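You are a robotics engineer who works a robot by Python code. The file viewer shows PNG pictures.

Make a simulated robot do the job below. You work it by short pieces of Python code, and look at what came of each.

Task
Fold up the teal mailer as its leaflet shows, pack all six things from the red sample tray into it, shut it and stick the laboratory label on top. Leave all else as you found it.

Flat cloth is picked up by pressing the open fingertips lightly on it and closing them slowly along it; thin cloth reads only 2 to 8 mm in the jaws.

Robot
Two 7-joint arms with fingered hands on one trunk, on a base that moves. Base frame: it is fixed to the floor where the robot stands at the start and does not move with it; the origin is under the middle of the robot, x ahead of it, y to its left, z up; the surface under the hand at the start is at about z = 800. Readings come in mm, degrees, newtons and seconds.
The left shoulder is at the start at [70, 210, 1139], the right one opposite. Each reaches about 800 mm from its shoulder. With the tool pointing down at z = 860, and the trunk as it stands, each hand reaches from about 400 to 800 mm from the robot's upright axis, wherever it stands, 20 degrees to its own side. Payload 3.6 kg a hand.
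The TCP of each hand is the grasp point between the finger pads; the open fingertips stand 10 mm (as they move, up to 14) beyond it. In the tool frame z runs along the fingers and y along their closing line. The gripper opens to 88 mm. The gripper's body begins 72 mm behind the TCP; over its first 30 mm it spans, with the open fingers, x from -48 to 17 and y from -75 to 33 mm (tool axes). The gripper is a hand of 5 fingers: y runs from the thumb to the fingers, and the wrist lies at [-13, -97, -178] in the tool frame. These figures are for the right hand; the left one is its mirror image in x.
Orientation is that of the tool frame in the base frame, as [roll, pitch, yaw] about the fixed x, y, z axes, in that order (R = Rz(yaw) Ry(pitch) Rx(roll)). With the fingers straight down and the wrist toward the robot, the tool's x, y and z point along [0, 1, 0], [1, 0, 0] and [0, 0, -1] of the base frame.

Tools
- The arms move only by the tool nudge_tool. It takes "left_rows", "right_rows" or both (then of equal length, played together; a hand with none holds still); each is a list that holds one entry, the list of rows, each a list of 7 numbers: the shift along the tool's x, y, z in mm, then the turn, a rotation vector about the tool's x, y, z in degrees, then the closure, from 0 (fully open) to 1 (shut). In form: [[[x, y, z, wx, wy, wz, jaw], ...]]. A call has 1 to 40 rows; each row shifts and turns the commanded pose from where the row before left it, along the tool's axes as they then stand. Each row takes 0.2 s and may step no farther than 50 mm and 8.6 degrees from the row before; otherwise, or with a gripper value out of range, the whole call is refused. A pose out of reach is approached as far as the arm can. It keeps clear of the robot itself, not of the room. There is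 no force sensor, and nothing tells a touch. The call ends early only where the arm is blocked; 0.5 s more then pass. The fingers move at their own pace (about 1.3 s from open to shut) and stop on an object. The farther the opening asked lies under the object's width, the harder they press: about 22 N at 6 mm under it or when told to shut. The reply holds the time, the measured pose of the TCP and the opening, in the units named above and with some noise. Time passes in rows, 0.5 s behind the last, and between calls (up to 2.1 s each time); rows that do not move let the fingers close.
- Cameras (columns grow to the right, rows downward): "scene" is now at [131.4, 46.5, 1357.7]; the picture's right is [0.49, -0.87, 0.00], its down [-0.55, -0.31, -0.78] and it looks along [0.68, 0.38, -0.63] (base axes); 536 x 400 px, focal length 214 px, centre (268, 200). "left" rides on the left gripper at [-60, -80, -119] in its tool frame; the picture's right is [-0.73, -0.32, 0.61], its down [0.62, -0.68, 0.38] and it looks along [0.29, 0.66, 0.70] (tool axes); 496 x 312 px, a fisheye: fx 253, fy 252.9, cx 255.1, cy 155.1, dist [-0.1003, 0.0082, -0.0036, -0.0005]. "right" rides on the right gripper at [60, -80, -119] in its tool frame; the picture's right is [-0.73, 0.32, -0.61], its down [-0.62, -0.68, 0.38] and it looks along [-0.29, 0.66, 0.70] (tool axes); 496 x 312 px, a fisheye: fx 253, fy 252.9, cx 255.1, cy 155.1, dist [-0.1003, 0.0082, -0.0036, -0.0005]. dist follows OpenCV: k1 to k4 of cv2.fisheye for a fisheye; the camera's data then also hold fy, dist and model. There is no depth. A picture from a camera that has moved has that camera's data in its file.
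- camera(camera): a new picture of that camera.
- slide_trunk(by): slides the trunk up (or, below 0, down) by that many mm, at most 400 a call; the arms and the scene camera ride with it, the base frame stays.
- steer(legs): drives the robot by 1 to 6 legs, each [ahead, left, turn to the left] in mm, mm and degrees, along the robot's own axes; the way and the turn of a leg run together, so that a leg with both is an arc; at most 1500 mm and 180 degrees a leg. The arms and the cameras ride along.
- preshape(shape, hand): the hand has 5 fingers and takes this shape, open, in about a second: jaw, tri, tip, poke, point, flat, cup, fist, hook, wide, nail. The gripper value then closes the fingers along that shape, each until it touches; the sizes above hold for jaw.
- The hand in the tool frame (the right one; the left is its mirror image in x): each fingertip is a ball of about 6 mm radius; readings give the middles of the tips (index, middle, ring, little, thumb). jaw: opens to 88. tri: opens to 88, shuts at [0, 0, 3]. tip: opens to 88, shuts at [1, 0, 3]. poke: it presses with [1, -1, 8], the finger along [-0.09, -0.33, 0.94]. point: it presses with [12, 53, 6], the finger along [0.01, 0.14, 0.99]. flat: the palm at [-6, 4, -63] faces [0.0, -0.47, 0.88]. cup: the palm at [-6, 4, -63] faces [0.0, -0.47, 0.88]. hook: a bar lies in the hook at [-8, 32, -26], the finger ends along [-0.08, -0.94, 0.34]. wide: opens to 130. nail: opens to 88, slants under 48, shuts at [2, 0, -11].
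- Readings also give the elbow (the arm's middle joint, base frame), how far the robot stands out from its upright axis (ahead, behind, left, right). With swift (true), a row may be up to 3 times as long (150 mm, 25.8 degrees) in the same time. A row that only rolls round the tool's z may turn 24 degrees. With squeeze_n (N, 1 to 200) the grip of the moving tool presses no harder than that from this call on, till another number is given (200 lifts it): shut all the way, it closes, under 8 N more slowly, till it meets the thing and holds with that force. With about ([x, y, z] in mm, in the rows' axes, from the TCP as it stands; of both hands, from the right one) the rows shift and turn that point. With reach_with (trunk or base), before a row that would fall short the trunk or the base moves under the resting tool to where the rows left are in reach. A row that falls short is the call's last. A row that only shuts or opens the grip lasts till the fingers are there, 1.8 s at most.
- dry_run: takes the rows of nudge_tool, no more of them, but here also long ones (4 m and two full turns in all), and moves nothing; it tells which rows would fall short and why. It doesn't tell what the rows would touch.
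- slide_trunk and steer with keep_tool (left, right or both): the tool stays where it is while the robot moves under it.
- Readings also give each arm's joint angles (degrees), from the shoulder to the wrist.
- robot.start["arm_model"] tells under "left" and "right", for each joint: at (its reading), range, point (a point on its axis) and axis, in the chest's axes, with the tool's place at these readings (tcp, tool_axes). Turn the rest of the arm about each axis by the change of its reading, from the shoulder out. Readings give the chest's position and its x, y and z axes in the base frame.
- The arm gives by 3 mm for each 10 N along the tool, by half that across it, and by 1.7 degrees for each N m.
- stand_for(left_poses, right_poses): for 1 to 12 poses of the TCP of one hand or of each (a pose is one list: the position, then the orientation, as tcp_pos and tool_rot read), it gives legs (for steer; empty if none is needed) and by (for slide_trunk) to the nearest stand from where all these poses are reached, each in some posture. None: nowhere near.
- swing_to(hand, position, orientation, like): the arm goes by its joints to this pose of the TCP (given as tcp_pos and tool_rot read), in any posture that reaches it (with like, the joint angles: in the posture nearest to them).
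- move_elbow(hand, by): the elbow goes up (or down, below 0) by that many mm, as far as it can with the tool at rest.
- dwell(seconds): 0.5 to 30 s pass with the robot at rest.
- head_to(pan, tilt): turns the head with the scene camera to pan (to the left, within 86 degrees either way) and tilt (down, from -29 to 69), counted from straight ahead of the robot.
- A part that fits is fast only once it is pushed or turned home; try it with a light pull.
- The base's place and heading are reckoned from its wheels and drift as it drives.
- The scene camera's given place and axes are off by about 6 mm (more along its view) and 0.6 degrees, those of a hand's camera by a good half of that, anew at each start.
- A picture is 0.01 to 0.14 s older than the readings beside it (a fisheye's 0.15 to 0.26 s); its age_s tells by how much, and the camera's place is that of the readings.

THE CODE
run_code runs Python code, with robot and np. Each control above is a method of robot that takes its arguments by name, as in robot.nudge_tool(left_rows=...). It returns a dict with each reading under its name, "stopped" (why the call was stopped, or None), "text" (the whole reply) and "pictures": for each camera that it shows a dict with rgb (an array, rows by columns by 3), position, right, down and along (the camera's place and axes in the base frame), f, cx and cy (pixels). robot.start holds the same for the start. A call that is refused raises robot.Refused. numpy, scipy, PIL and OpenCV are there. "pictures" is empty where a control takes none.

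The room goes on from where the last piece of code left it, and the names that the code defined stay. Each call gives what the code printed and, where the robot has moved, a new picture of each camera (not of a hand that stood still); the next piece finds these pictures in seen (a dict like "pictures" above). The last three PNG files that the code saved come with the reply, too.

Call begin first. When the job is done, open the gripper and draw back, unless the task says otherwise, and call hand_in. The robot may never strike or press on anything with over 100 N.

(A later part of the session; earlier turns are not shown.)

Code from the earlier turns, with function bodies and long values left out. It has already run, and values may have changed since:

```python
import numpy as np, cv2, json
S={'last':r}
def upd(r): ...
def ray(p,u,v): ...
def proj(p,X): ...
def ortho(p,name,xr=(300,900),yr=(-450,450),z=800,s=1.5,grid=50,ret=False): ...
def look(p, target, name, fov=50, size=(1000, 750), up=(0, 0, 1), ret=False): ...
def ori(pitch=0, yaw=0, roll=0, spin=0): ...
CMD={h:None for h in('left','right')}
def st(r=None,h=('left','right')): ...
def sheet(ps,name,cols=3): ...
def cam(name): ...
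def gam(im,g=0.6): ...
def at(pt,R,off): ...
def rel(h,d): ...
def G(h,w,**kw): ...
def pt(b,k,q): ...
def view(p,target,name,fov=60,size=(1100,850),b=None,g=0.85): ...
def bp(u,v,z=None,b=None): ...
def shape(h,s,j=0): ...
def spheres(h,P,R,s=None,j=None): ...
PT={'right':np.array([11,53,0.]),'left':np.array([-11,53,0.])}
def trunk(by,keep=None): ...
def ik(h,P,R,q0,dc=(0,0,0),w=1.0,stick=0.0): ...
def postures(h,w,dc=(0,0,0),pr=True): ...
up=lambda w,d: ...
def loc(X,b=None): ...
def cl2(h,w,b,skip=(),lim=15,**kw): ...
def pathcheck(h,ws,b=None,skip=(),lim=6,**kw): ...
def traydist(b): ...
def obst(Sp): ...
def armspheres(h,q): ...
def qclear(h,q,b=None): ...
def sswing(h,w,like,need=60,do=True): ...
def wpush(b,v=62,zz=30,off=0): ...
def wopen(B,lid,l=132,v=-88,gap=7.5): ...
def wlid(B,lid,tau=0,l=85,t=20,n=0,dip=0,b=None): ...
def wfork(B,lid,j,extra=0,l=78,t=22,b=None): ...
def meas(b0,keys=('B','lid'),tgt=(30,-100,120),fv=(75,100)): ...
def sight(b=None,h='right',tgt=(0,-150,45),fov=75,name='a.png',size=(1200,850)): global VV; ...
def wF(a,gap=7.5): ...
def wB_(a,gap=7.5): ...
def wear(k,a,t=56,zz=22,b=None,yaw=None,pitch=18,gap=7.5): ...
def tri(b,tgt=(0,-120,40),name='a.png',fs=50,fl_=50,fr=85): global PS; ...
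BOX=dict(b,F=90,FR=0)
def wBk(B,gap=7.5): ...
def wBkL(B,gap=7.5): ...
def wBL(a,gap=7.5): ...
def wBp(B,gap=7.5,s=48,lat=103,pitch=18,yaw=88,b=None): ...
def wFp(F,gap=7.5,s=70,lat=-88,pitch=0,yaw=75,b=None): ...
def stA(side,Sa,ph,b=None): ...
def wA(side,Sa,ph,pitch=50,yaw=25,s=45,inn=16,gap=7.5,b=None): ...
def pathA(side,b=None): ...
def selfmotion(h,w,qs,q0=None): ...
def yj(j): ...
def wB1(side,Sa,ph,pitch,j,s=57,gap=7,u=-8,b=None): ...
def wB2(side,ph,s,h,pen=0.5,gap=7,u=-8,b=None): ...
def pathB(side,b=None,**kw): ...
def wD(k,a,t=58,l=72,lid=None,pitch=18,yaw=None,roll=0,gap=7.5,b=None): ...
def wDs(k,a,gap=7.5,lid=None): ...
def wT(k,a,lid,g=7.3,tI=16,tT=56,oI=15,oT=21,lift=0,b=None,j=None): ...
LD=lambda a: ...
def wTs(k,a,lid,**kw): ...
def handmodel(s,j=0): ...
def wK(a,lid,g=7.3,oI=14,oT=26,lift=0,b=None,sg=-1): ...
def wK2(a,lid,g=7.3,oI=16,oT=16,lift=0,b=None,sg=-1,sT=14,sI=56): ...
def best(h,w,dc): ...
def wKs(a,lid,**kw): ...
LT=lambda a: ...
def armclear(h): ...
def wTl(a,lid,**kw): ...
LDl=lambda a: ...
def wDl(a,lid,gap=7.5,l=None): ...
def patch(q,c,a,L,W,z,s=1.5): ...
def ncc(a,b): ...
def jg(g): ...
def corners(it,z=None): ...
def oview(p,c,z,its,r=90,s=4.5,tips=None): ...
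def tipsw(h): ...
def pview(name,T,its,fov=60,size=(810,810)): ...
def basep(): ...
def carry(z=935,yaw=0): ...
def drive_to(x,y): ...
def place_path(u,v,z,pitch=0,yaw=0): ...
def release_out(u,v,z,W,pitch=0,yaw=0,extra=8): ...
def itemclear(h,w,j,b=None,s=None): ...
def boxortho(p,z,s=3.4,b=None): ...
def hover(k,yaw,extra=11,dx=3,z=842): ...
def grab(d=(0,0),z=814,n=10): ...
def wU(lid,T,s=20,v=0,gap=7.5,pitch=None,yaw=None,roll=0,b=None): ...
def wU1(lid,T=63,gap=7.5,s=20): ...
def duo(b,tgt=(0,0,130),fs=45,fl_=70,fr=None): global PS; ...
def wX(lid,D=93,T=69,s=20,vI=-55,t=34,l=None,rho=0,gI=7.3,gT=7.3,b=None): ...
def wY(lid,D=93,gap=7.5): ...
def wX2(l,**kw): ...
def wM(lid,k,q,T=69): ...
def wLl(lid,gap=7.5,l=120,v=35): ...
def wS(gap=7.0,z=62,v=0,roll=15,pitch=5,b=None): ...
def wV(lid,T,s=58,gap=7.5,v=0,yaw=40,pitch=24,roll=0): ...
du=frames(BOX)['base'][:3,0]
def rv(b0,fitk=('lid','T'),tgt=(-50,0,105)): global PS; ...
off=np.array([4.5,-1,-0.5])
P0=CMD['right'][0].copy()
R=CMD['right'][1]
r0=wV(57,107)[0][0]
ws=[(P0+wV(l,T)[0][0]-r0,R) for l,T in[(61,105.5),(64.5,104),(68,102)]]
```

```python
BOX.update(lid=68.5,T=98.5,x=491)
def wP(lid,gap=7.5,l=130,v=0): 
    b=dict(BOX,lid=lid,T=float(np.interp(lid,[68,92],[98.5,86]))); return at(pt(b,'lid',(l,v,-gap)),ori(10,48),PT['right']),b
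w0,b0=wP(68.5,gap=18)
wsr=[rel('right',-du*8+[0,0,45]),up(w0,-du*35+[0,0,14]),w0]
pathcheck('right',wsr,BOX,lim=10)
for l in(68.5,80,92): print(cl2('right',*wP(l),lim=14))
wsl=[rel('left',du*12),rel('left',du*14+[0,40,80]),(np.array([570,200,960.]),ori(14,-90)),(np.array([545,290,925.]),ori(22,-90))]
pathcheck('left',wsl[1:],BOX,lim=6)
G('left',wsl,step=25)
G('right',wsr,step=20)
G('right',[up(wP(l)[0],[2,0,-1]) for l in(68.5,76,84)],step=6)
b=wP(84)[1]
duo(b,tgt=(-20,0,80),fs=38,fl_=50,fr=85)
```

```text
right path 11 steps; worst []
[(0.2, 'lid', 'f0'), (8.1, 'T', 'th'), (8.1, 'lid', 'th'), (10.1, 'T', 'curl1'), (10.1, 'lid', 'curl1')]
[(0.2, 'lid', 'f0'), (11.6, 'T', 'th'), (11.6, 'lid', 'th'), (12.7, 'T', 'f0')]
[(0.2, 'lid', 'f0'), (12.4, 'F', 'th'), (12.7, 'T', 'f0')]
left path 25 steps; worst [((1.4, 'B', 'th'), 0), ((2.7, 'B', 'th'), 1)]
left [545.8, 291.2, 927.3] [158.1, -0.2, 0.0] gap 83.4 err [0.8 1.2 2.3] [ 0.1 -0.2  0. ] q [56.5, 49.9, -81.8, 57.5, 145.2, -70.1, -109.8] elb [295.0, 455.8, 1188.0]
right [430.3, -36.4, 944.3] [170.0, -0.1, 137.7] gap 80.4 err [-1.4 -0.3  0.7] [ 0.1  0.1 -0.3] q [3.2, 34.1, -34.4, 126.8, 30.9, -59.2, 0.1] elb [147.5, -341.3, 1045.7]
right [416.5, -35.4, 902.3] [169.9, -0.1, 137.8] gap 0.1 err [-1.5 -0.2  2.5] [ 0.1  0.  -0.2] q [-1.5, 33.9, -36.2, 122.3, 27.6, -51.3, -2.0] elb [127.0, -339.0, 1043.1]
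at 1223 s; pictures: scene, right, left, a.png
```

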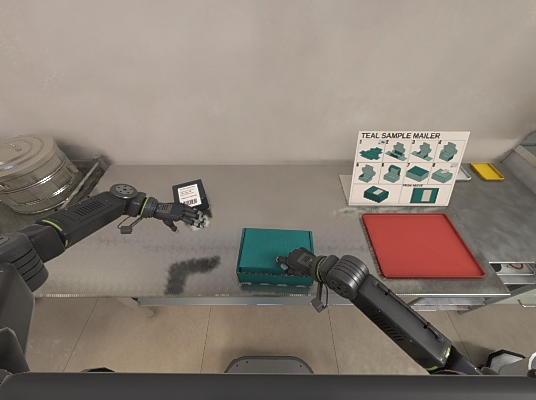

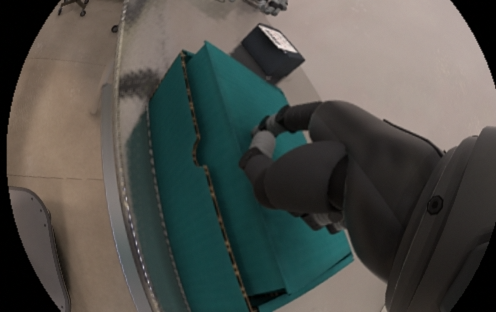

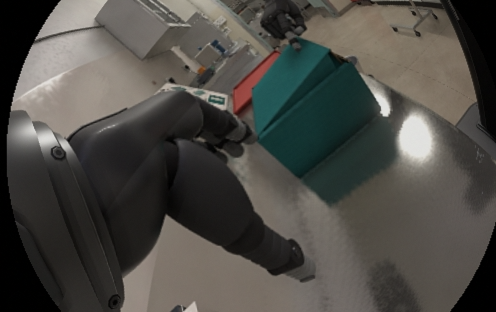

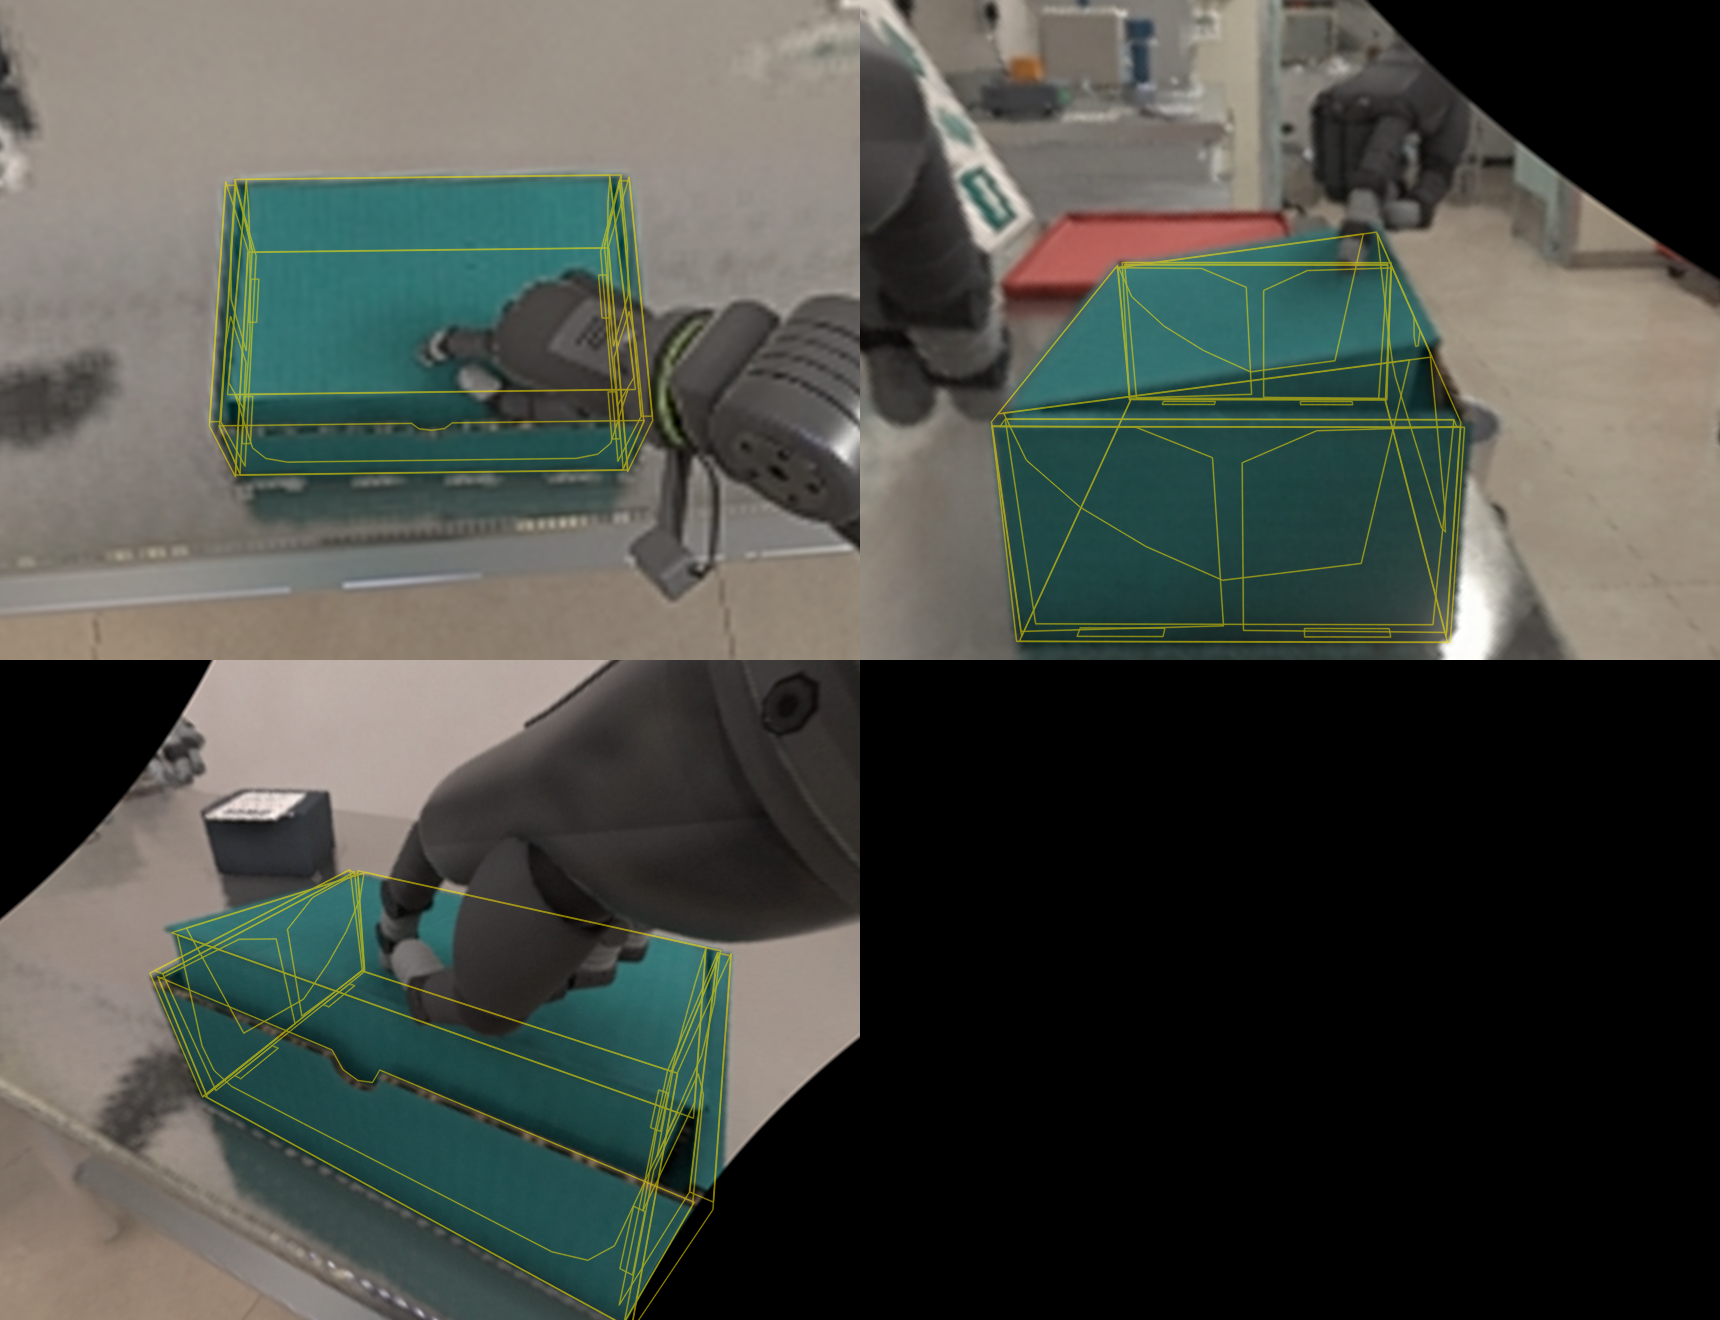

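```python
G('right',[up(wP(l)[0],[1,0,-2.5]) for l in(88,92)],step=4)
upd(robot.dwell(seconds=0.5)); st(h=['right']); print(loc(tipsw('right')[0]).round(1))
b=wP(92)[1]
duo(b,tgt=(-20,0,80),fs=38,fl_=50,fr=85)
```

```text
right [412.6, -33.3, 880.9] [170.0, -0.1, 137.8] gap 80.5 err [-2.1  1.8  0.7] [ 0.1  0.1 -0.2] q [-2.6, 33.3, -37.1, 119.3, 26.7, -48.0, -3.1] elb [121.6, -335.8, 1041.4]
right [412.7, -33.8, 880.7] [170.0, -0.1, 137.8] gap 80.5 err [-2.   1.3  0.5] [ 0.1  0.1 -0.2] q [-2.6, 33.4, -37.1, 119.3, 26.7, -48.0, -3.1] elb [121.6, -335.8, 1041.4]
[-51.9   0.4  89.6]
at 1226 s; pictures: scene, right, a.png
```

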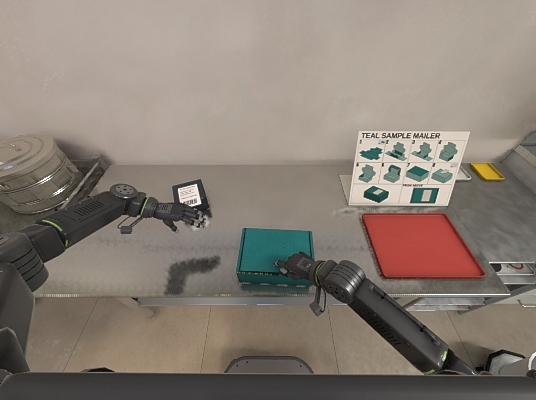

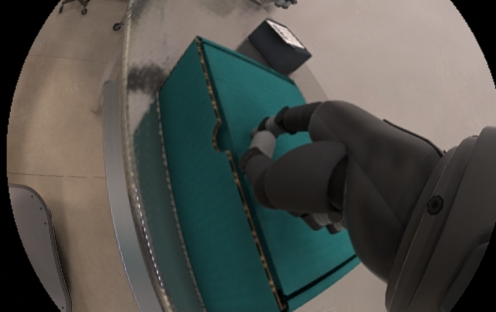

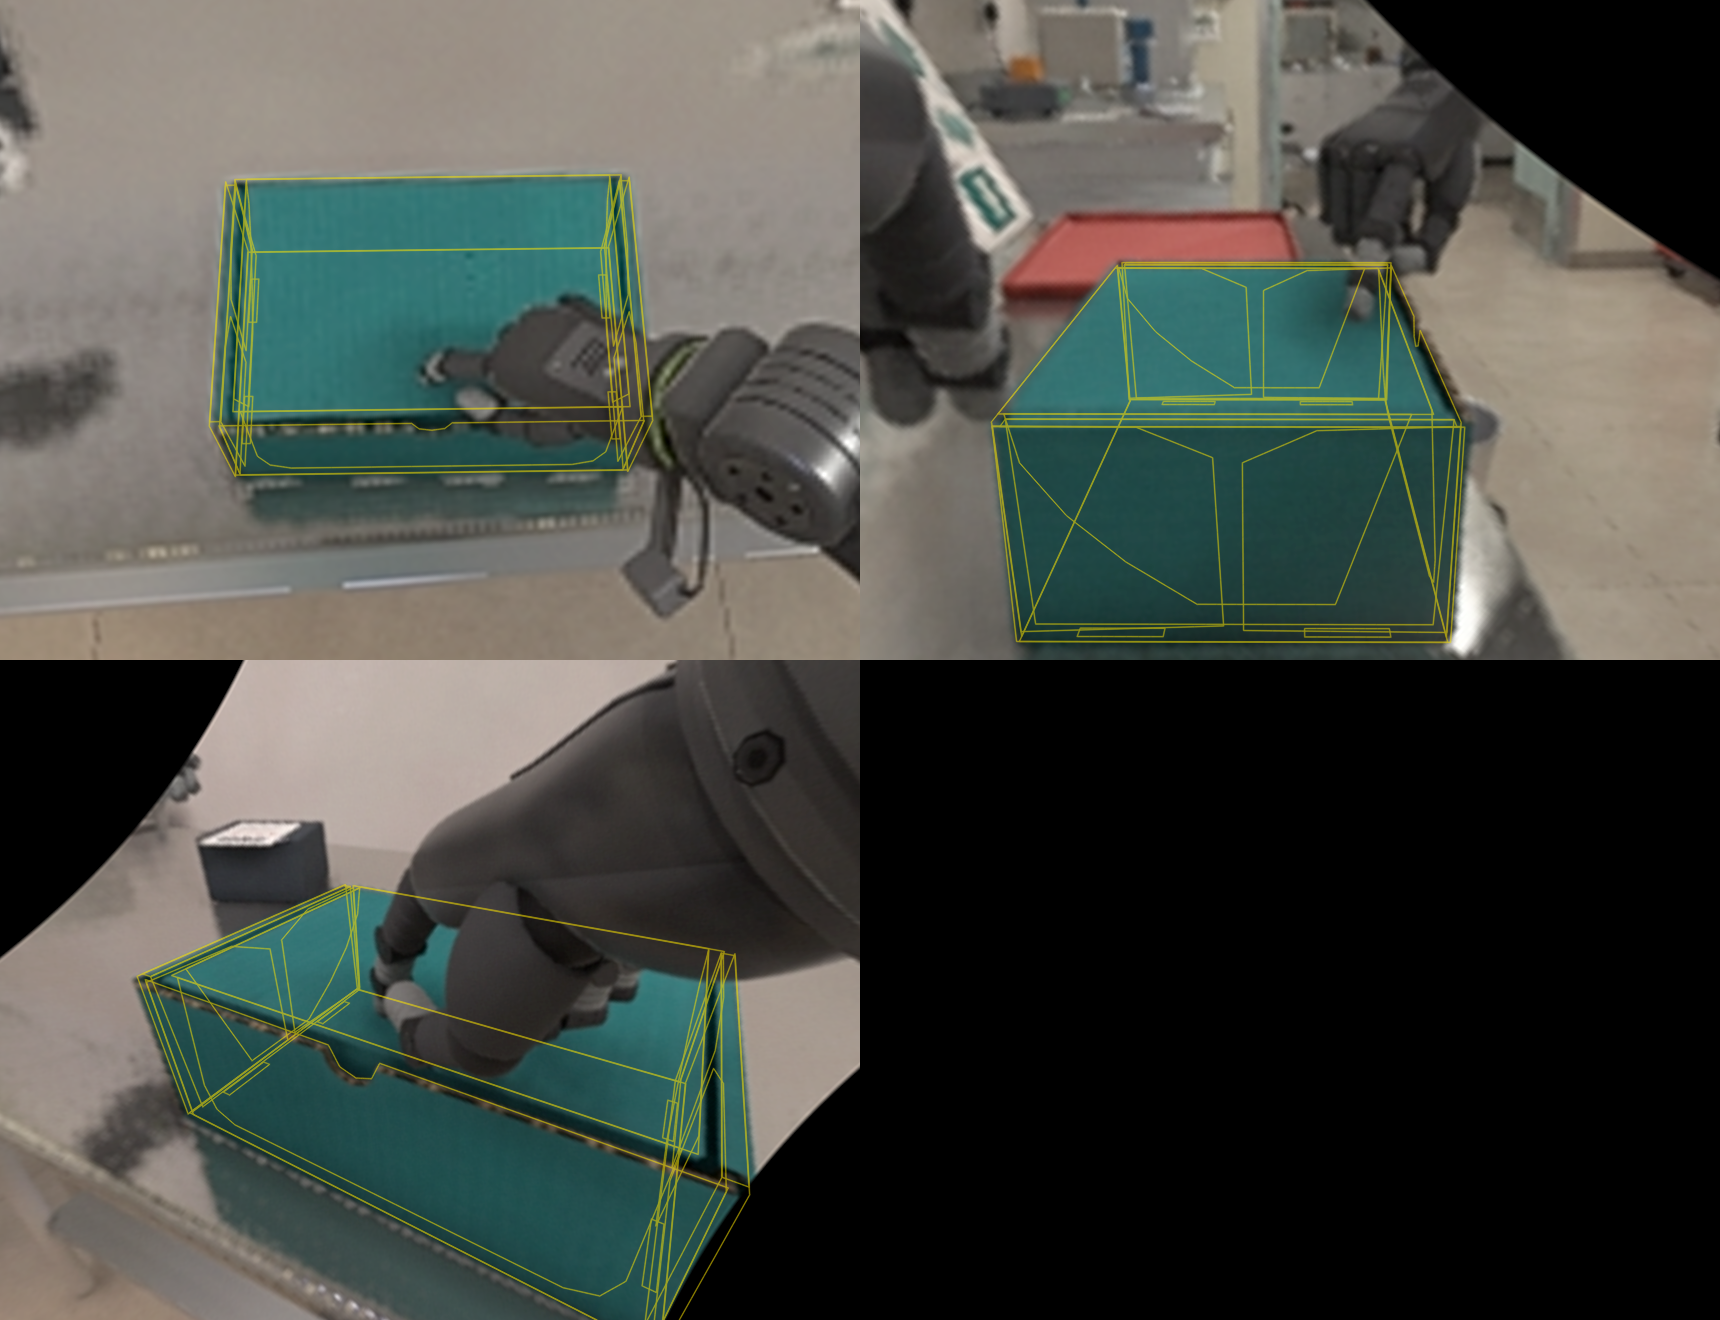

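```python
G('right',[rel('right',(0,0,-4))],step=2)
upd(robot.dwell(seconds=6)); st(h=['right']); print(loc(tipsw('right')[0]).round(1))
p1=cam('left')
G('right',[rel('right',(0,0,12))],step=2)
G('right',[rel('right',(-10,-10,45))],step=12)
robot.dwell(seconds=2)
PS={c:cam(c) for c in('scene','left','right')}; T=bp(-20,0,880)
sheet([view(p1,T,None,fov=45,size=(860,660)),view(PS['left'],T,None,fov=45,size=(860,660)),view(PS['scene'],T,None,fov=32,size=(860,660)),view(PS['right'],T,None,fov=80,size=(860,660))],'a.png',2)
```

```text
right [411.4, -33.9, 876.9] [170.0, -0.1, 137.8] gap 0.2 err [-3.3  1.2  0.7] [ 0.1  0.1 -0.2] q [-2.7, 33.3, -37.3, 118.6, 26.7, -47.3, -3.4] elb [121.6, -335.8, 1041.4]
right [411.2, -33.9, 876.7] [169.9, -0.1, 137.8] gap 0.2 err [-3.5  1.2  0.5] [ 0.1  0.  -0.2] q [-2.7, 33.3, -37.3, 118.5, 26.7, -47.1, -3.4] elb [120.9, -339.2, 1041.5]
[-53.7   1.5  84.4]
right [413.4, -34.4, 890.3] [170.0, 0.0, 137.7] gap 0.2 err [-1.3  0.7  2.1] [-0.   0.  -0.3] q [-2.2, 33.7, -36.8, 120.8, 26.9, -49.5, -2.5] elb [122.4, -339.5, 1041.4]
right [403.6, -44.3, 933.5] [170.0, 0.0, 137.7] gap 0.2 err [-1.1  0.8  0.3] [-0.   0.  -0.3] q [-2.6, 37.2, -34.0, 129.8, 28.5, -55.8, 0.9] elb [122.9, -352.6, 1056.4]
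at 1237 s; pictures: scene, right, a.png
```

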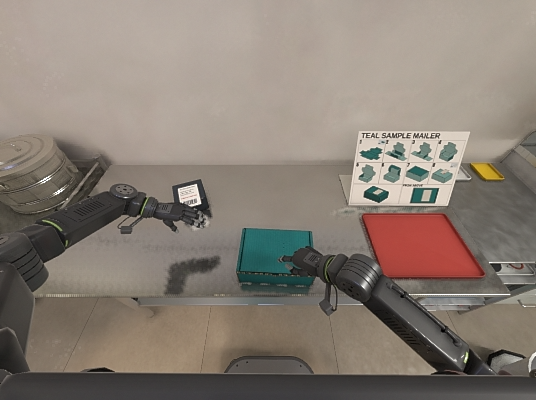

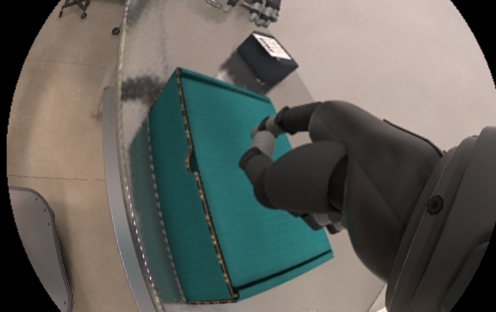

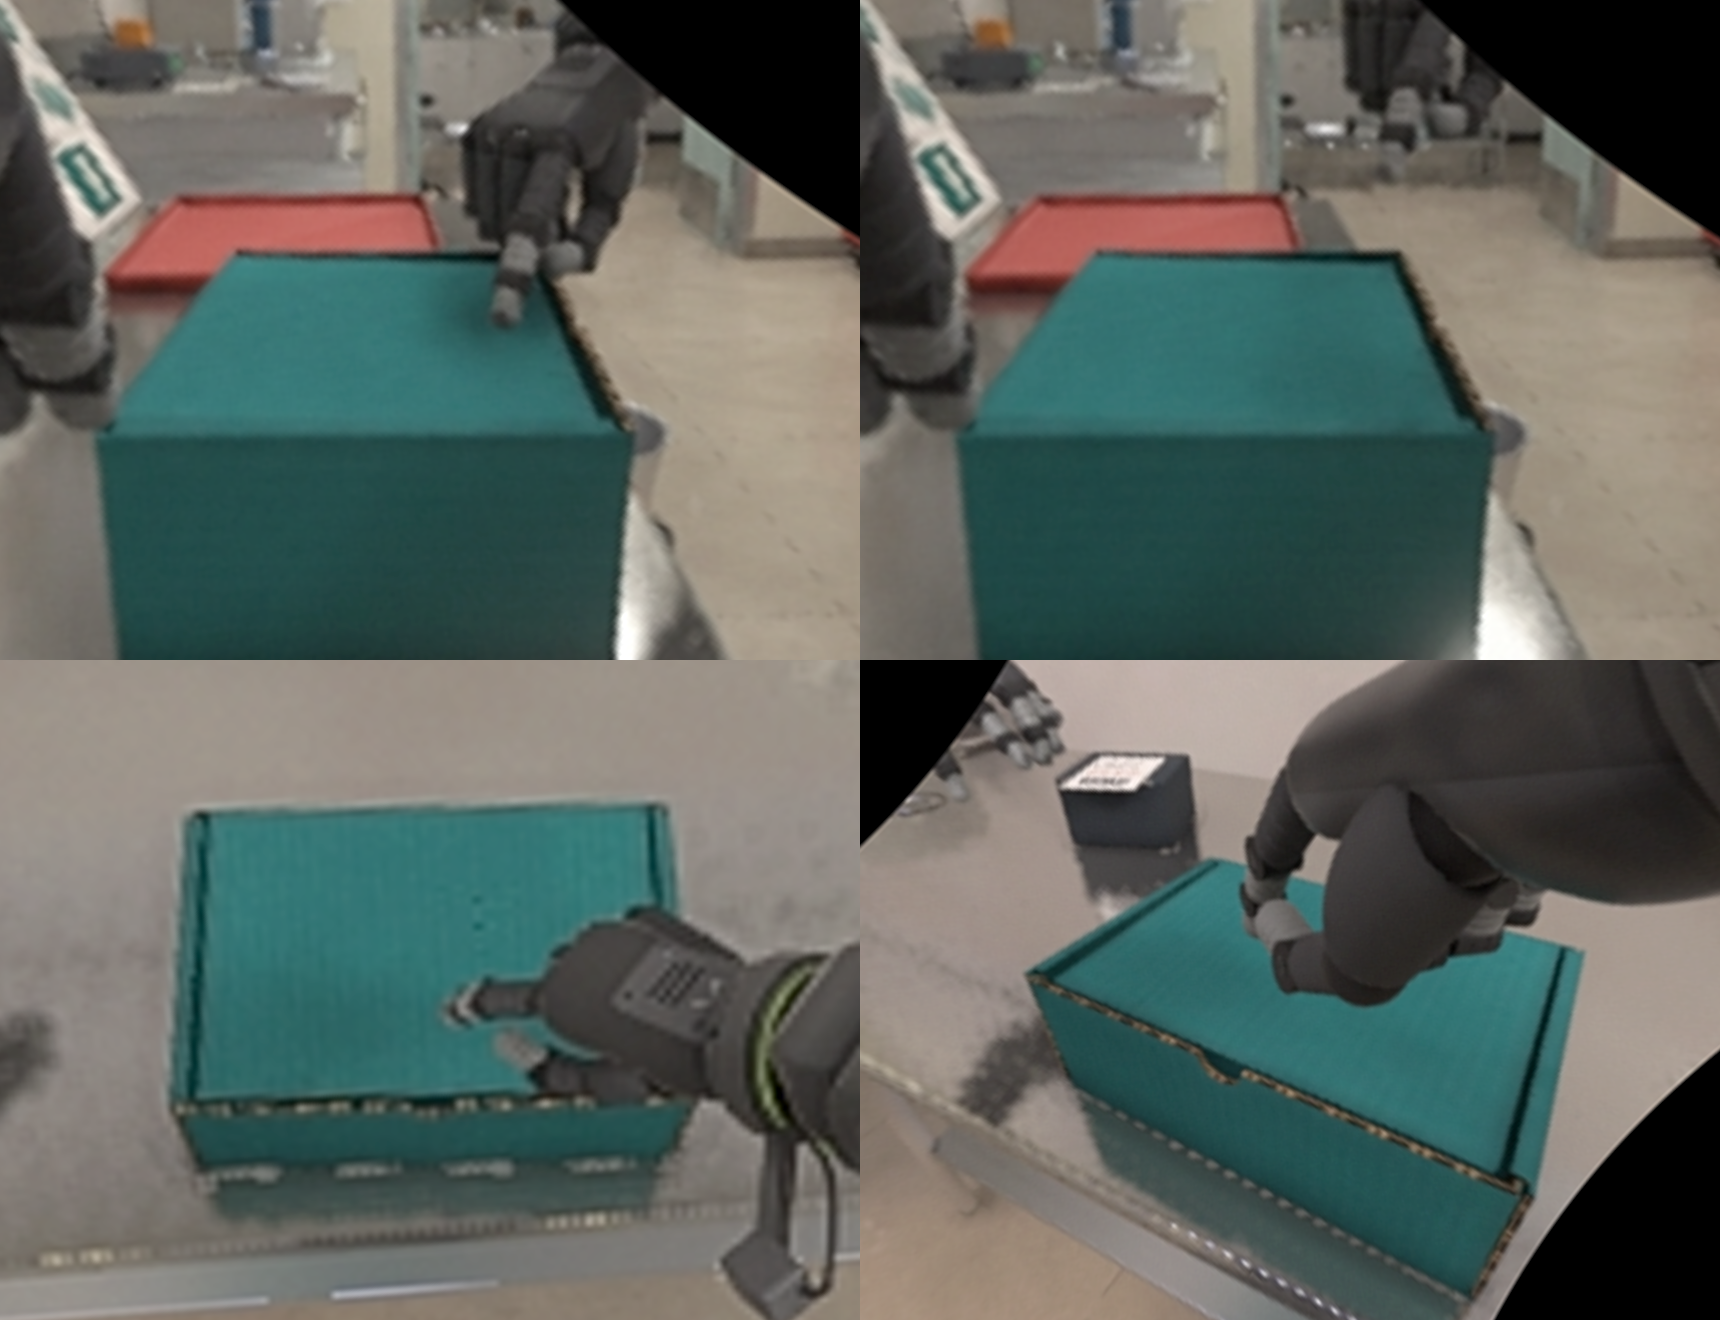

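```python
BOX.update(lid=93.5,T=86)
G('right',[rel('right',(-10,-190,30))])
p=cam('scene'); st()
sheet([view(p,(740,350,860),None,fov=22,size=(900,700)),ortho(p,None,xr=(640,873.4),yr=(200,500),z=860,s=3,grid=20,ret=True)[:700,:900]],'a.png',2)
```

```text
right [395.6, -233.8, 965.0] [169.9, -0.1, 137.7] gap 0.2 err [0.9 1.3 1.8] [ 0.1  0.  -0.3] q [-31.4, 91.2, -11.1, 127.5, 67.8, -9.9, -6.9] elb [136.9, -488.5, 1295.3]
left [543.5, 290.2, 927.1] [158.2, -0.2, 0.0] gap 83.4 err [-1.5  0.2  2.1] [ 0.2 -0.2  0. ] q [56.4, 50.1, -81.7, 57.9, 145.2, -69.9, -109.7] elb [296.8, 455.7, 1193.2]
right [395.6, -233.8, 965.0] [169.9, -0.1, 137.7] gap 0.2 err [0.9 1.3 1.8] [ 0.1  0.  -0.3] q [-31.4, 91.2, -11.1, 127.5, 67.8, -9.9, -6.9] elb [136.9, -488.5, 1295.3]
at 1240 s; pictures: scene, right, a.png
```

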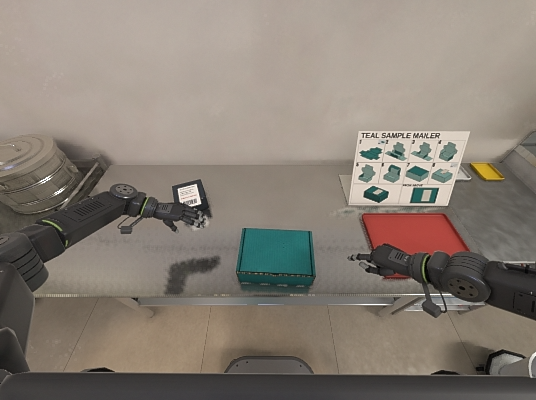

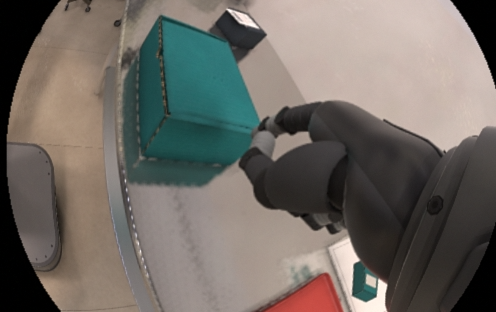

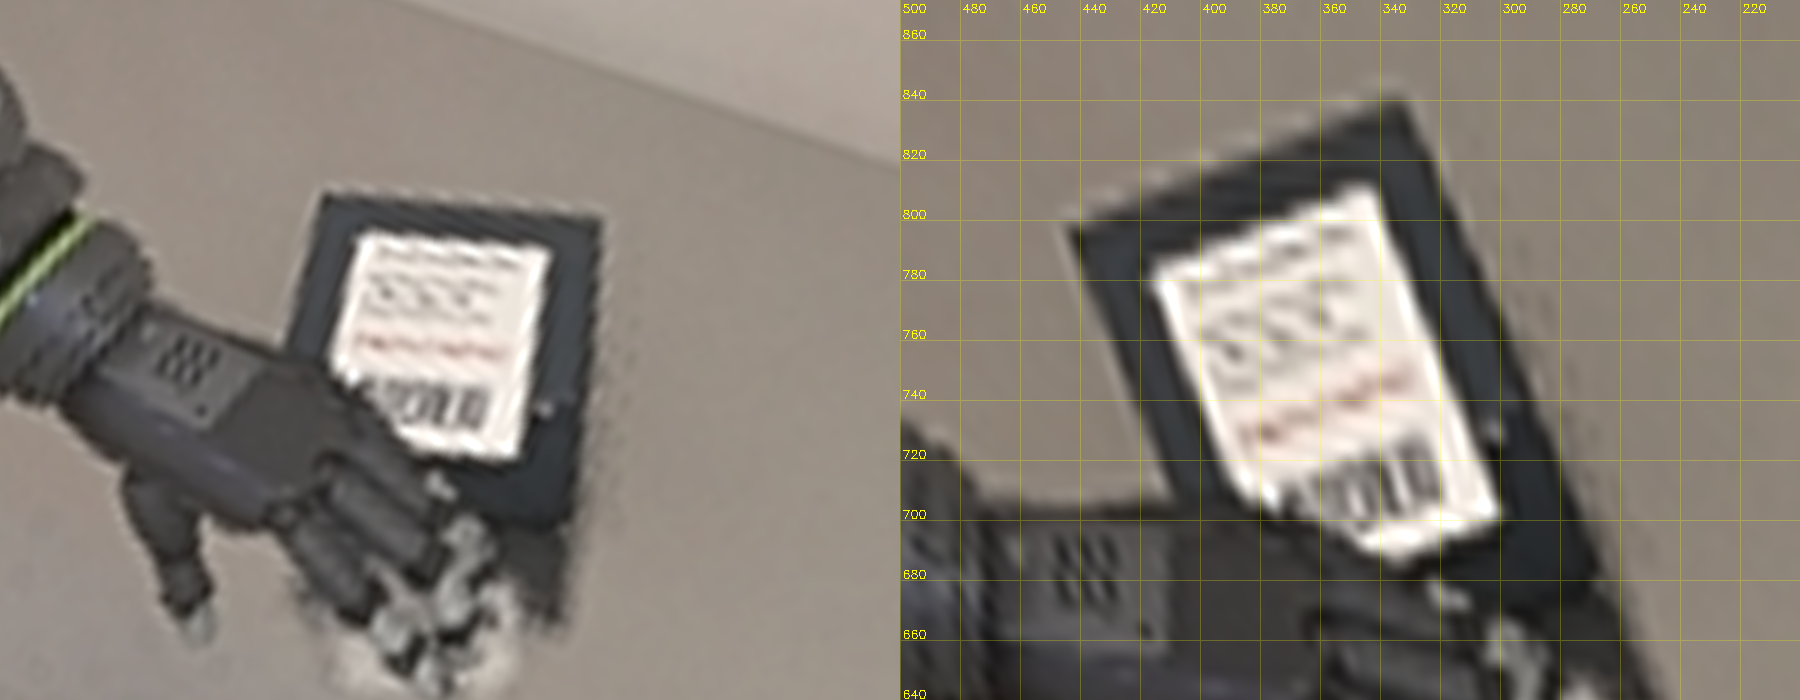

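```python
ws=[(np.array([500,230,1020.]),ori(18,-82)),(np.array([480,190,1020.]),ori(20,-45)),(np.array([520,260,1000.]),ori(25,-10)),(np.array([600,370,950.]),ori(30,20))]
pathcheck('left',ws,BOX,lim=40)
G('left',ws,dry=True)
postures('left',ws[-1]);
```

```text
left path 35 steps; worst []
21 rows: ['every row is in reach']
  margin 36 [  1.  25.  -6. 103. -16. -45.  45.] elbow [ 145.  365. 1029.] wrist [ 433.  323. 1056.]
at 1240 s; pictures: scene
```

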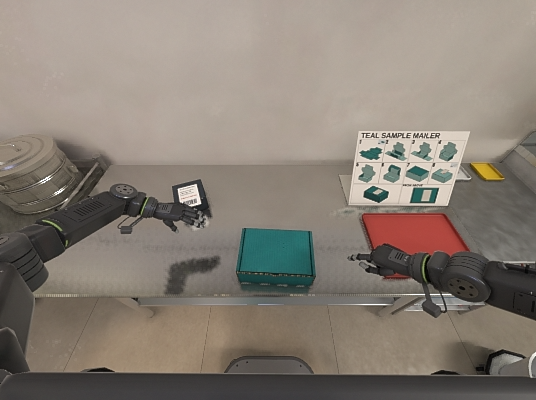

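```python
ws[-1]=(np.array([640,390,950.]),ori(25,20))
G('left',ws,step=30)
upd(robot.dwell(seconds=0.5)); LP=[cam('left')]
G('left',[(np.array([620,375,890.]),ori(50,20))],step=25)
upd(robot.dwell(seconds=0.5)); LP.append(cam('left')); print(armclear('left'))
sheet([view(q,(730,350,850),None,fov=50,size=(900,700)) for q in LP],'a.png',2)
```

```text
left [639.8, 390.4, 951.5] [155.1, 0.1, 109.7] gap 83.4 err [-0.2  0.4  1.5] [-0.1  0.1 -0.3] q [37.8, 56.8, -62.7, 93.8, -4.8, -50.8, 88.5] elb [237.2, 481.2, 1165.6]
left [620.0, 376.0, 889.4] [130.0, 0.2, 110.1] gap 83.3 err [ 0.   1.  -0.6] [-0.2 -0.1  0.1] q [22.5, 44.4, -61.1, 78.8, -59.0, -57.5, 124.6] elb [214.2, 435.8, 1092.6]
{'dispenser': 199, 'table': 84, 'box': 145}
at 1248 s; pictures: scene, left, a.png
```

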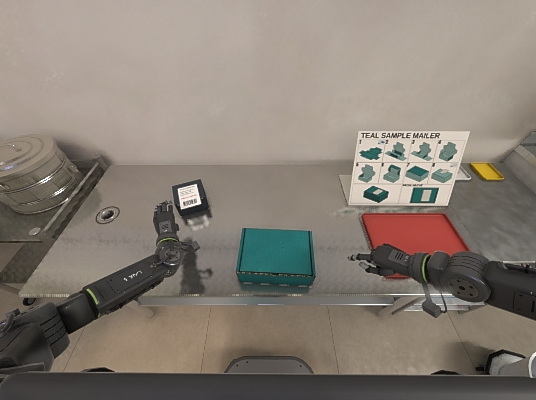

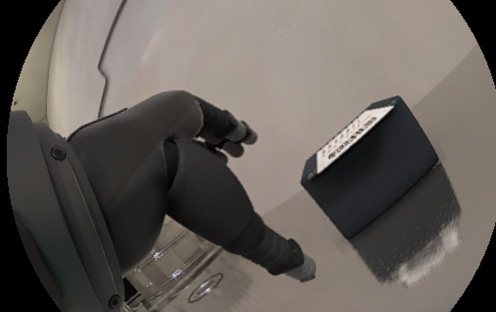

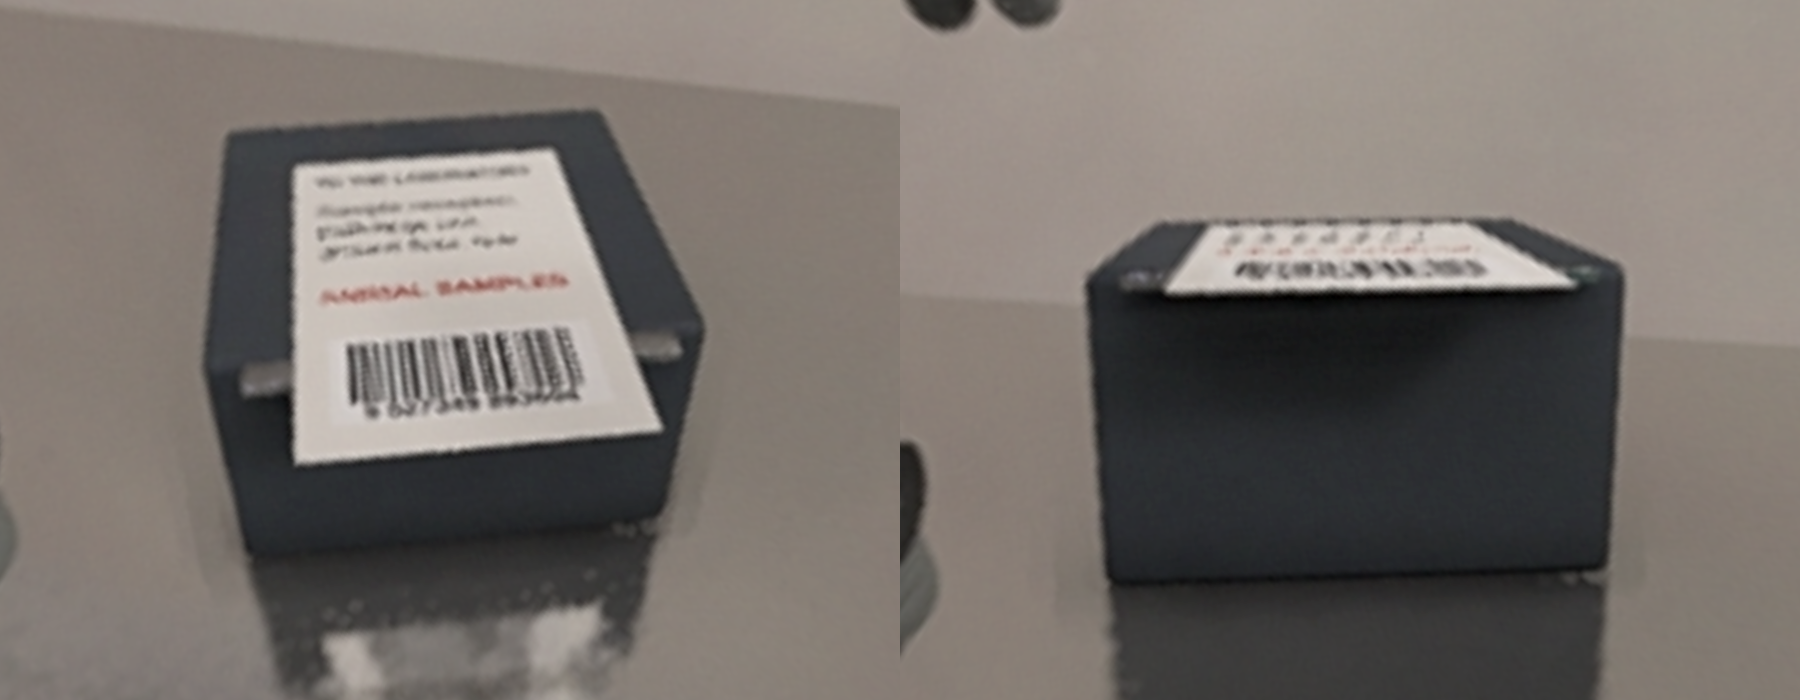

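```python
Q=[look(q,(730,350,850),None,fov=50,size=(900,700)) for q in LP]
def triang(obs):
    A=np.zeros((3,3)); B=np.zeros(3)
    for p,uv in obs:
        d=ray(p,*uv); d=d/np.linalg.norm(d); M=np.eye(3)-np.outer(d,d); A+=M; B+=M@np.array(p['position'])
    X=np.linalg.solve(A,B); return X,[np.round(proj(p,X)-uv,1) for p,uv in obs]
PTS={'FL':((295,464),(266,292)),'FR':((663,429),(679,288)),'BL':((296,164),(310,226)),'BR':((556,150),(573,223)),'dFL':((205,362),(189,280)),'dFR':((704,328),(723,268)),'dbFL':((247,553),(211,582)),'dbFR':((660,515),(708,569)),'barL':((243,383),(222,280)),'barR':((682,348),(697,274))}
LB={}
for k,(a,b_) in PTS.items():
    X,res=triang([(Q[0],a),(Q[1],b_)]); LB[k]=X; print(k,X.round(1),res)
print(np.linalg.norm(LB['FL']-LB['FR']),np.linalg.norm(LB['FL']-LB['BL']),np.linalg.norm(LB['FR']-LB['BR']))
print([q['position'].round() for q in Q])
```

```text
FL [662.4 363.6 874.8] [array([ 3.7, -0.7]), array([-4.3,  0.2])]
FR [691.5 292.7 874.6] [array([2.1, 0. ]), array([-2.4,  0.3])]
BL [769.8 407.1 874.9] [array([ 0.2, -0. ]), array([-0.2,  0. ])]
BR [796.9 334.3 875.4] [array([ 3.7, -0.2]), array([-3.7,  0.4])]
dFL [688.8 397.  871.4] [array([ 2.9, -0.6]), array([-3.1,  0.1])]
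dFR [728.1 286.6 873.5] [array([2., 0.]), array([-2.1,  0.3])]
dbFL [687.2 395.9 800.6] [array([ 4.7, -1.1]), array([-5.8,  0.5])]
dbFR [729.7 286.1 801.1] [array([3.4, 0.1]), array([-4.1,  0.2])]
barL [683.1 385.  872.8] [array([ 1.8, -0.4]), array([-2. ,  0.1])]
barR [719.9 291.2 873.2] [array([ 0.8, -0. ]), array([-0.9,  0.1])]
76.65168491501787 115.92605279635605 113.2578052684622
[array([ 545.,  300., 1023.]), array([509., 277., 904.])]
at 1248 s; pictures: none, as the robot has not moved
```

```python
LF=(LB['FL']+LB['FR'])/2; la=((LB['BL']+LB['BR'])/2-LF); la[2]=0; la/=np.linalg.norm(la); lyaw=np.degrees(np.arctan2(la[1],la[0])); lb=np.array([-la[1],la[0],0])
print(LF.round(1),lyaw)
shape('left','tri',jg(28))
def wLab(d=14,pitch=60,dz=0,lat=0): return at(LF+la*d+lb*lat+[0,0,dz],ori(pitch,lyaw),(0,0,3))
q0=np.array(S['last']['left_joint angles'])
for pitch in(55,60,65):
    w=wLab(pitch=pitch); q,e,m,pts=ik('left',w[0],w[1],q0,stick=.02); Sp,nm=spheres('left',w[0],w[1],'jaw',jg(28)); i=(Sp[:,2]-Sp[:,3]).argmin()
    print(pitch,q.round(),'m %.0f'%m,'elbow',pts[3].round(),'wrist',pts[5].round(),'lowest',nm[i],(Sp[i,2]-Sp[i,3]).round())
G('left',[wLab(d=-30),wLab()],dry=True)
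```

```text
[676.9 328.2 874.7] 21.804425888121045
left tri [[-6.8, 20.1, 3.9], [7.4, 20.7, 3.5], [22.0, -5.8, -46.6], [30.7, -7.4, -51.8], [0.1, -21.0, 2.1]] None
55 [ 29.  24. -55.  52. -75. -53. 131.] m 28 elbow [ 265.  343. 1063.] wrist [496. 269. 899.] lowest wrist2 851.0
60 [ 30.  22. -57.  45. -81. -57. 139.] m 24 elbow [ 273.  328. 1063.] wrist [495. 269. 881.] lowest wrist2 833.0
65 [ 33.  17. -61.  34. -86. -63. 148.] m 18 elbow [ 285.  306. 1064.] wrist [495. 269. 864.] lowest wrist2 815.0
4 rows: ['every row is in reach']
at 1252 s; pictures: scene, left
```

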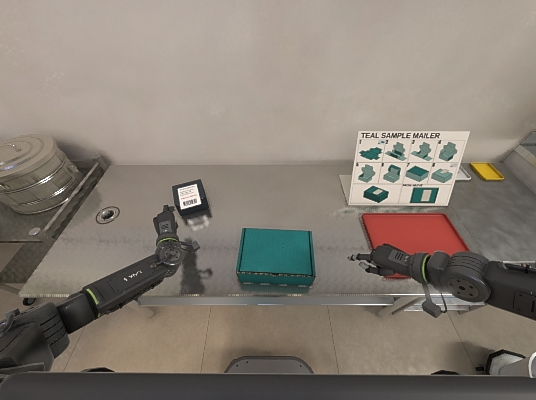

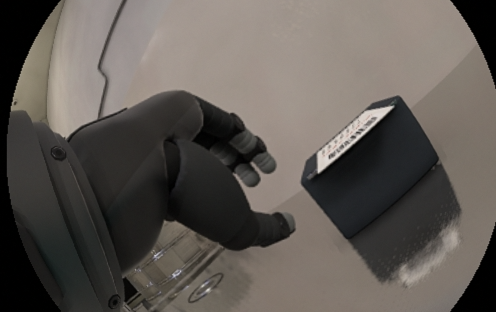

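```python
G('right',[(np.array([440,-270,1060.]),CMD['right'][1])])
G('left',[(np.array([610,330,990.]),ori(52,21))])
trunk(-110)
w=wLab(d=-25,pitch=60)
G('left',[up(w,[0,0,25]),w],step=15)
upd(robot.dwell(seconds=0.5)); print(armclear('left')); print(tipsw('left').round(1)[[0,1,4]])
def labview(extra=None,fov=45):
    pl=cam('left'); ps=cam('scene'); pr=cam('right'); T=np.array(S['last']['left_tcp_pos'])+la*25; ims=[]
    for p,f in((pl,fov+15),(ps,22),(pr,22)):
        q=look(p,T,None,fov=f,size=(860,660)); im=gam(q['rgb'],.8).copy()
        if extra is not None: cv2.polylines(im,[np.round(proj(q,extra)).astype(np.int32)],True,(0,255,255),1)
        ims.append(im)
    sheet(ims,'a.png',2); return pl,ps,pr
LC=np.array([LB[k] for k in('FL','FR','BR','BL')]); _=labview(LC)
```

```text
right [439.0, -269.0, 1061.4] [170.1, -0.1, 138.1] gap 0.2 err [-1.   1.   1.4] [-0.   0.1  0.1] q [-27.9, 134.7, -21.8, 125.2, 68.2, 24.6, 21.5] elb [234.2, -407.9, 1478.4]
left [607.2, 331.8, 991.3] [128.0, -0.2, 111.2] gap 28.7 err [-2.8  1.8  1.3] [0.2 0.1 0.2] q [24.3, 50.7, -59.5, 103.3, -47.4, -68.7, 105.3] elb [209.3, 457.2, 1118.1]
chest [42.2, 29.2, 1197.1] None
left [651.6, 317.8, 875.4] [119.9, 0.2, 111.6] gap 28.7 err [ 0.3 -0.1 -0.8] [-0.1 -0.2 -0.2] q [27.8, 40.9, -60.1, 88.3, -59.4, -66.8, 112.1] elb [238.4, 419.4, 982.4]
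{'dispenser': 163, 'table': 34, 'box': 76}
[[666.5 316.5 890.7]
 [661.3 329.7 891.3]
 [643.4 314.8 856. ]]
at 1259 s; pictures: scene, right, left, a.png
```

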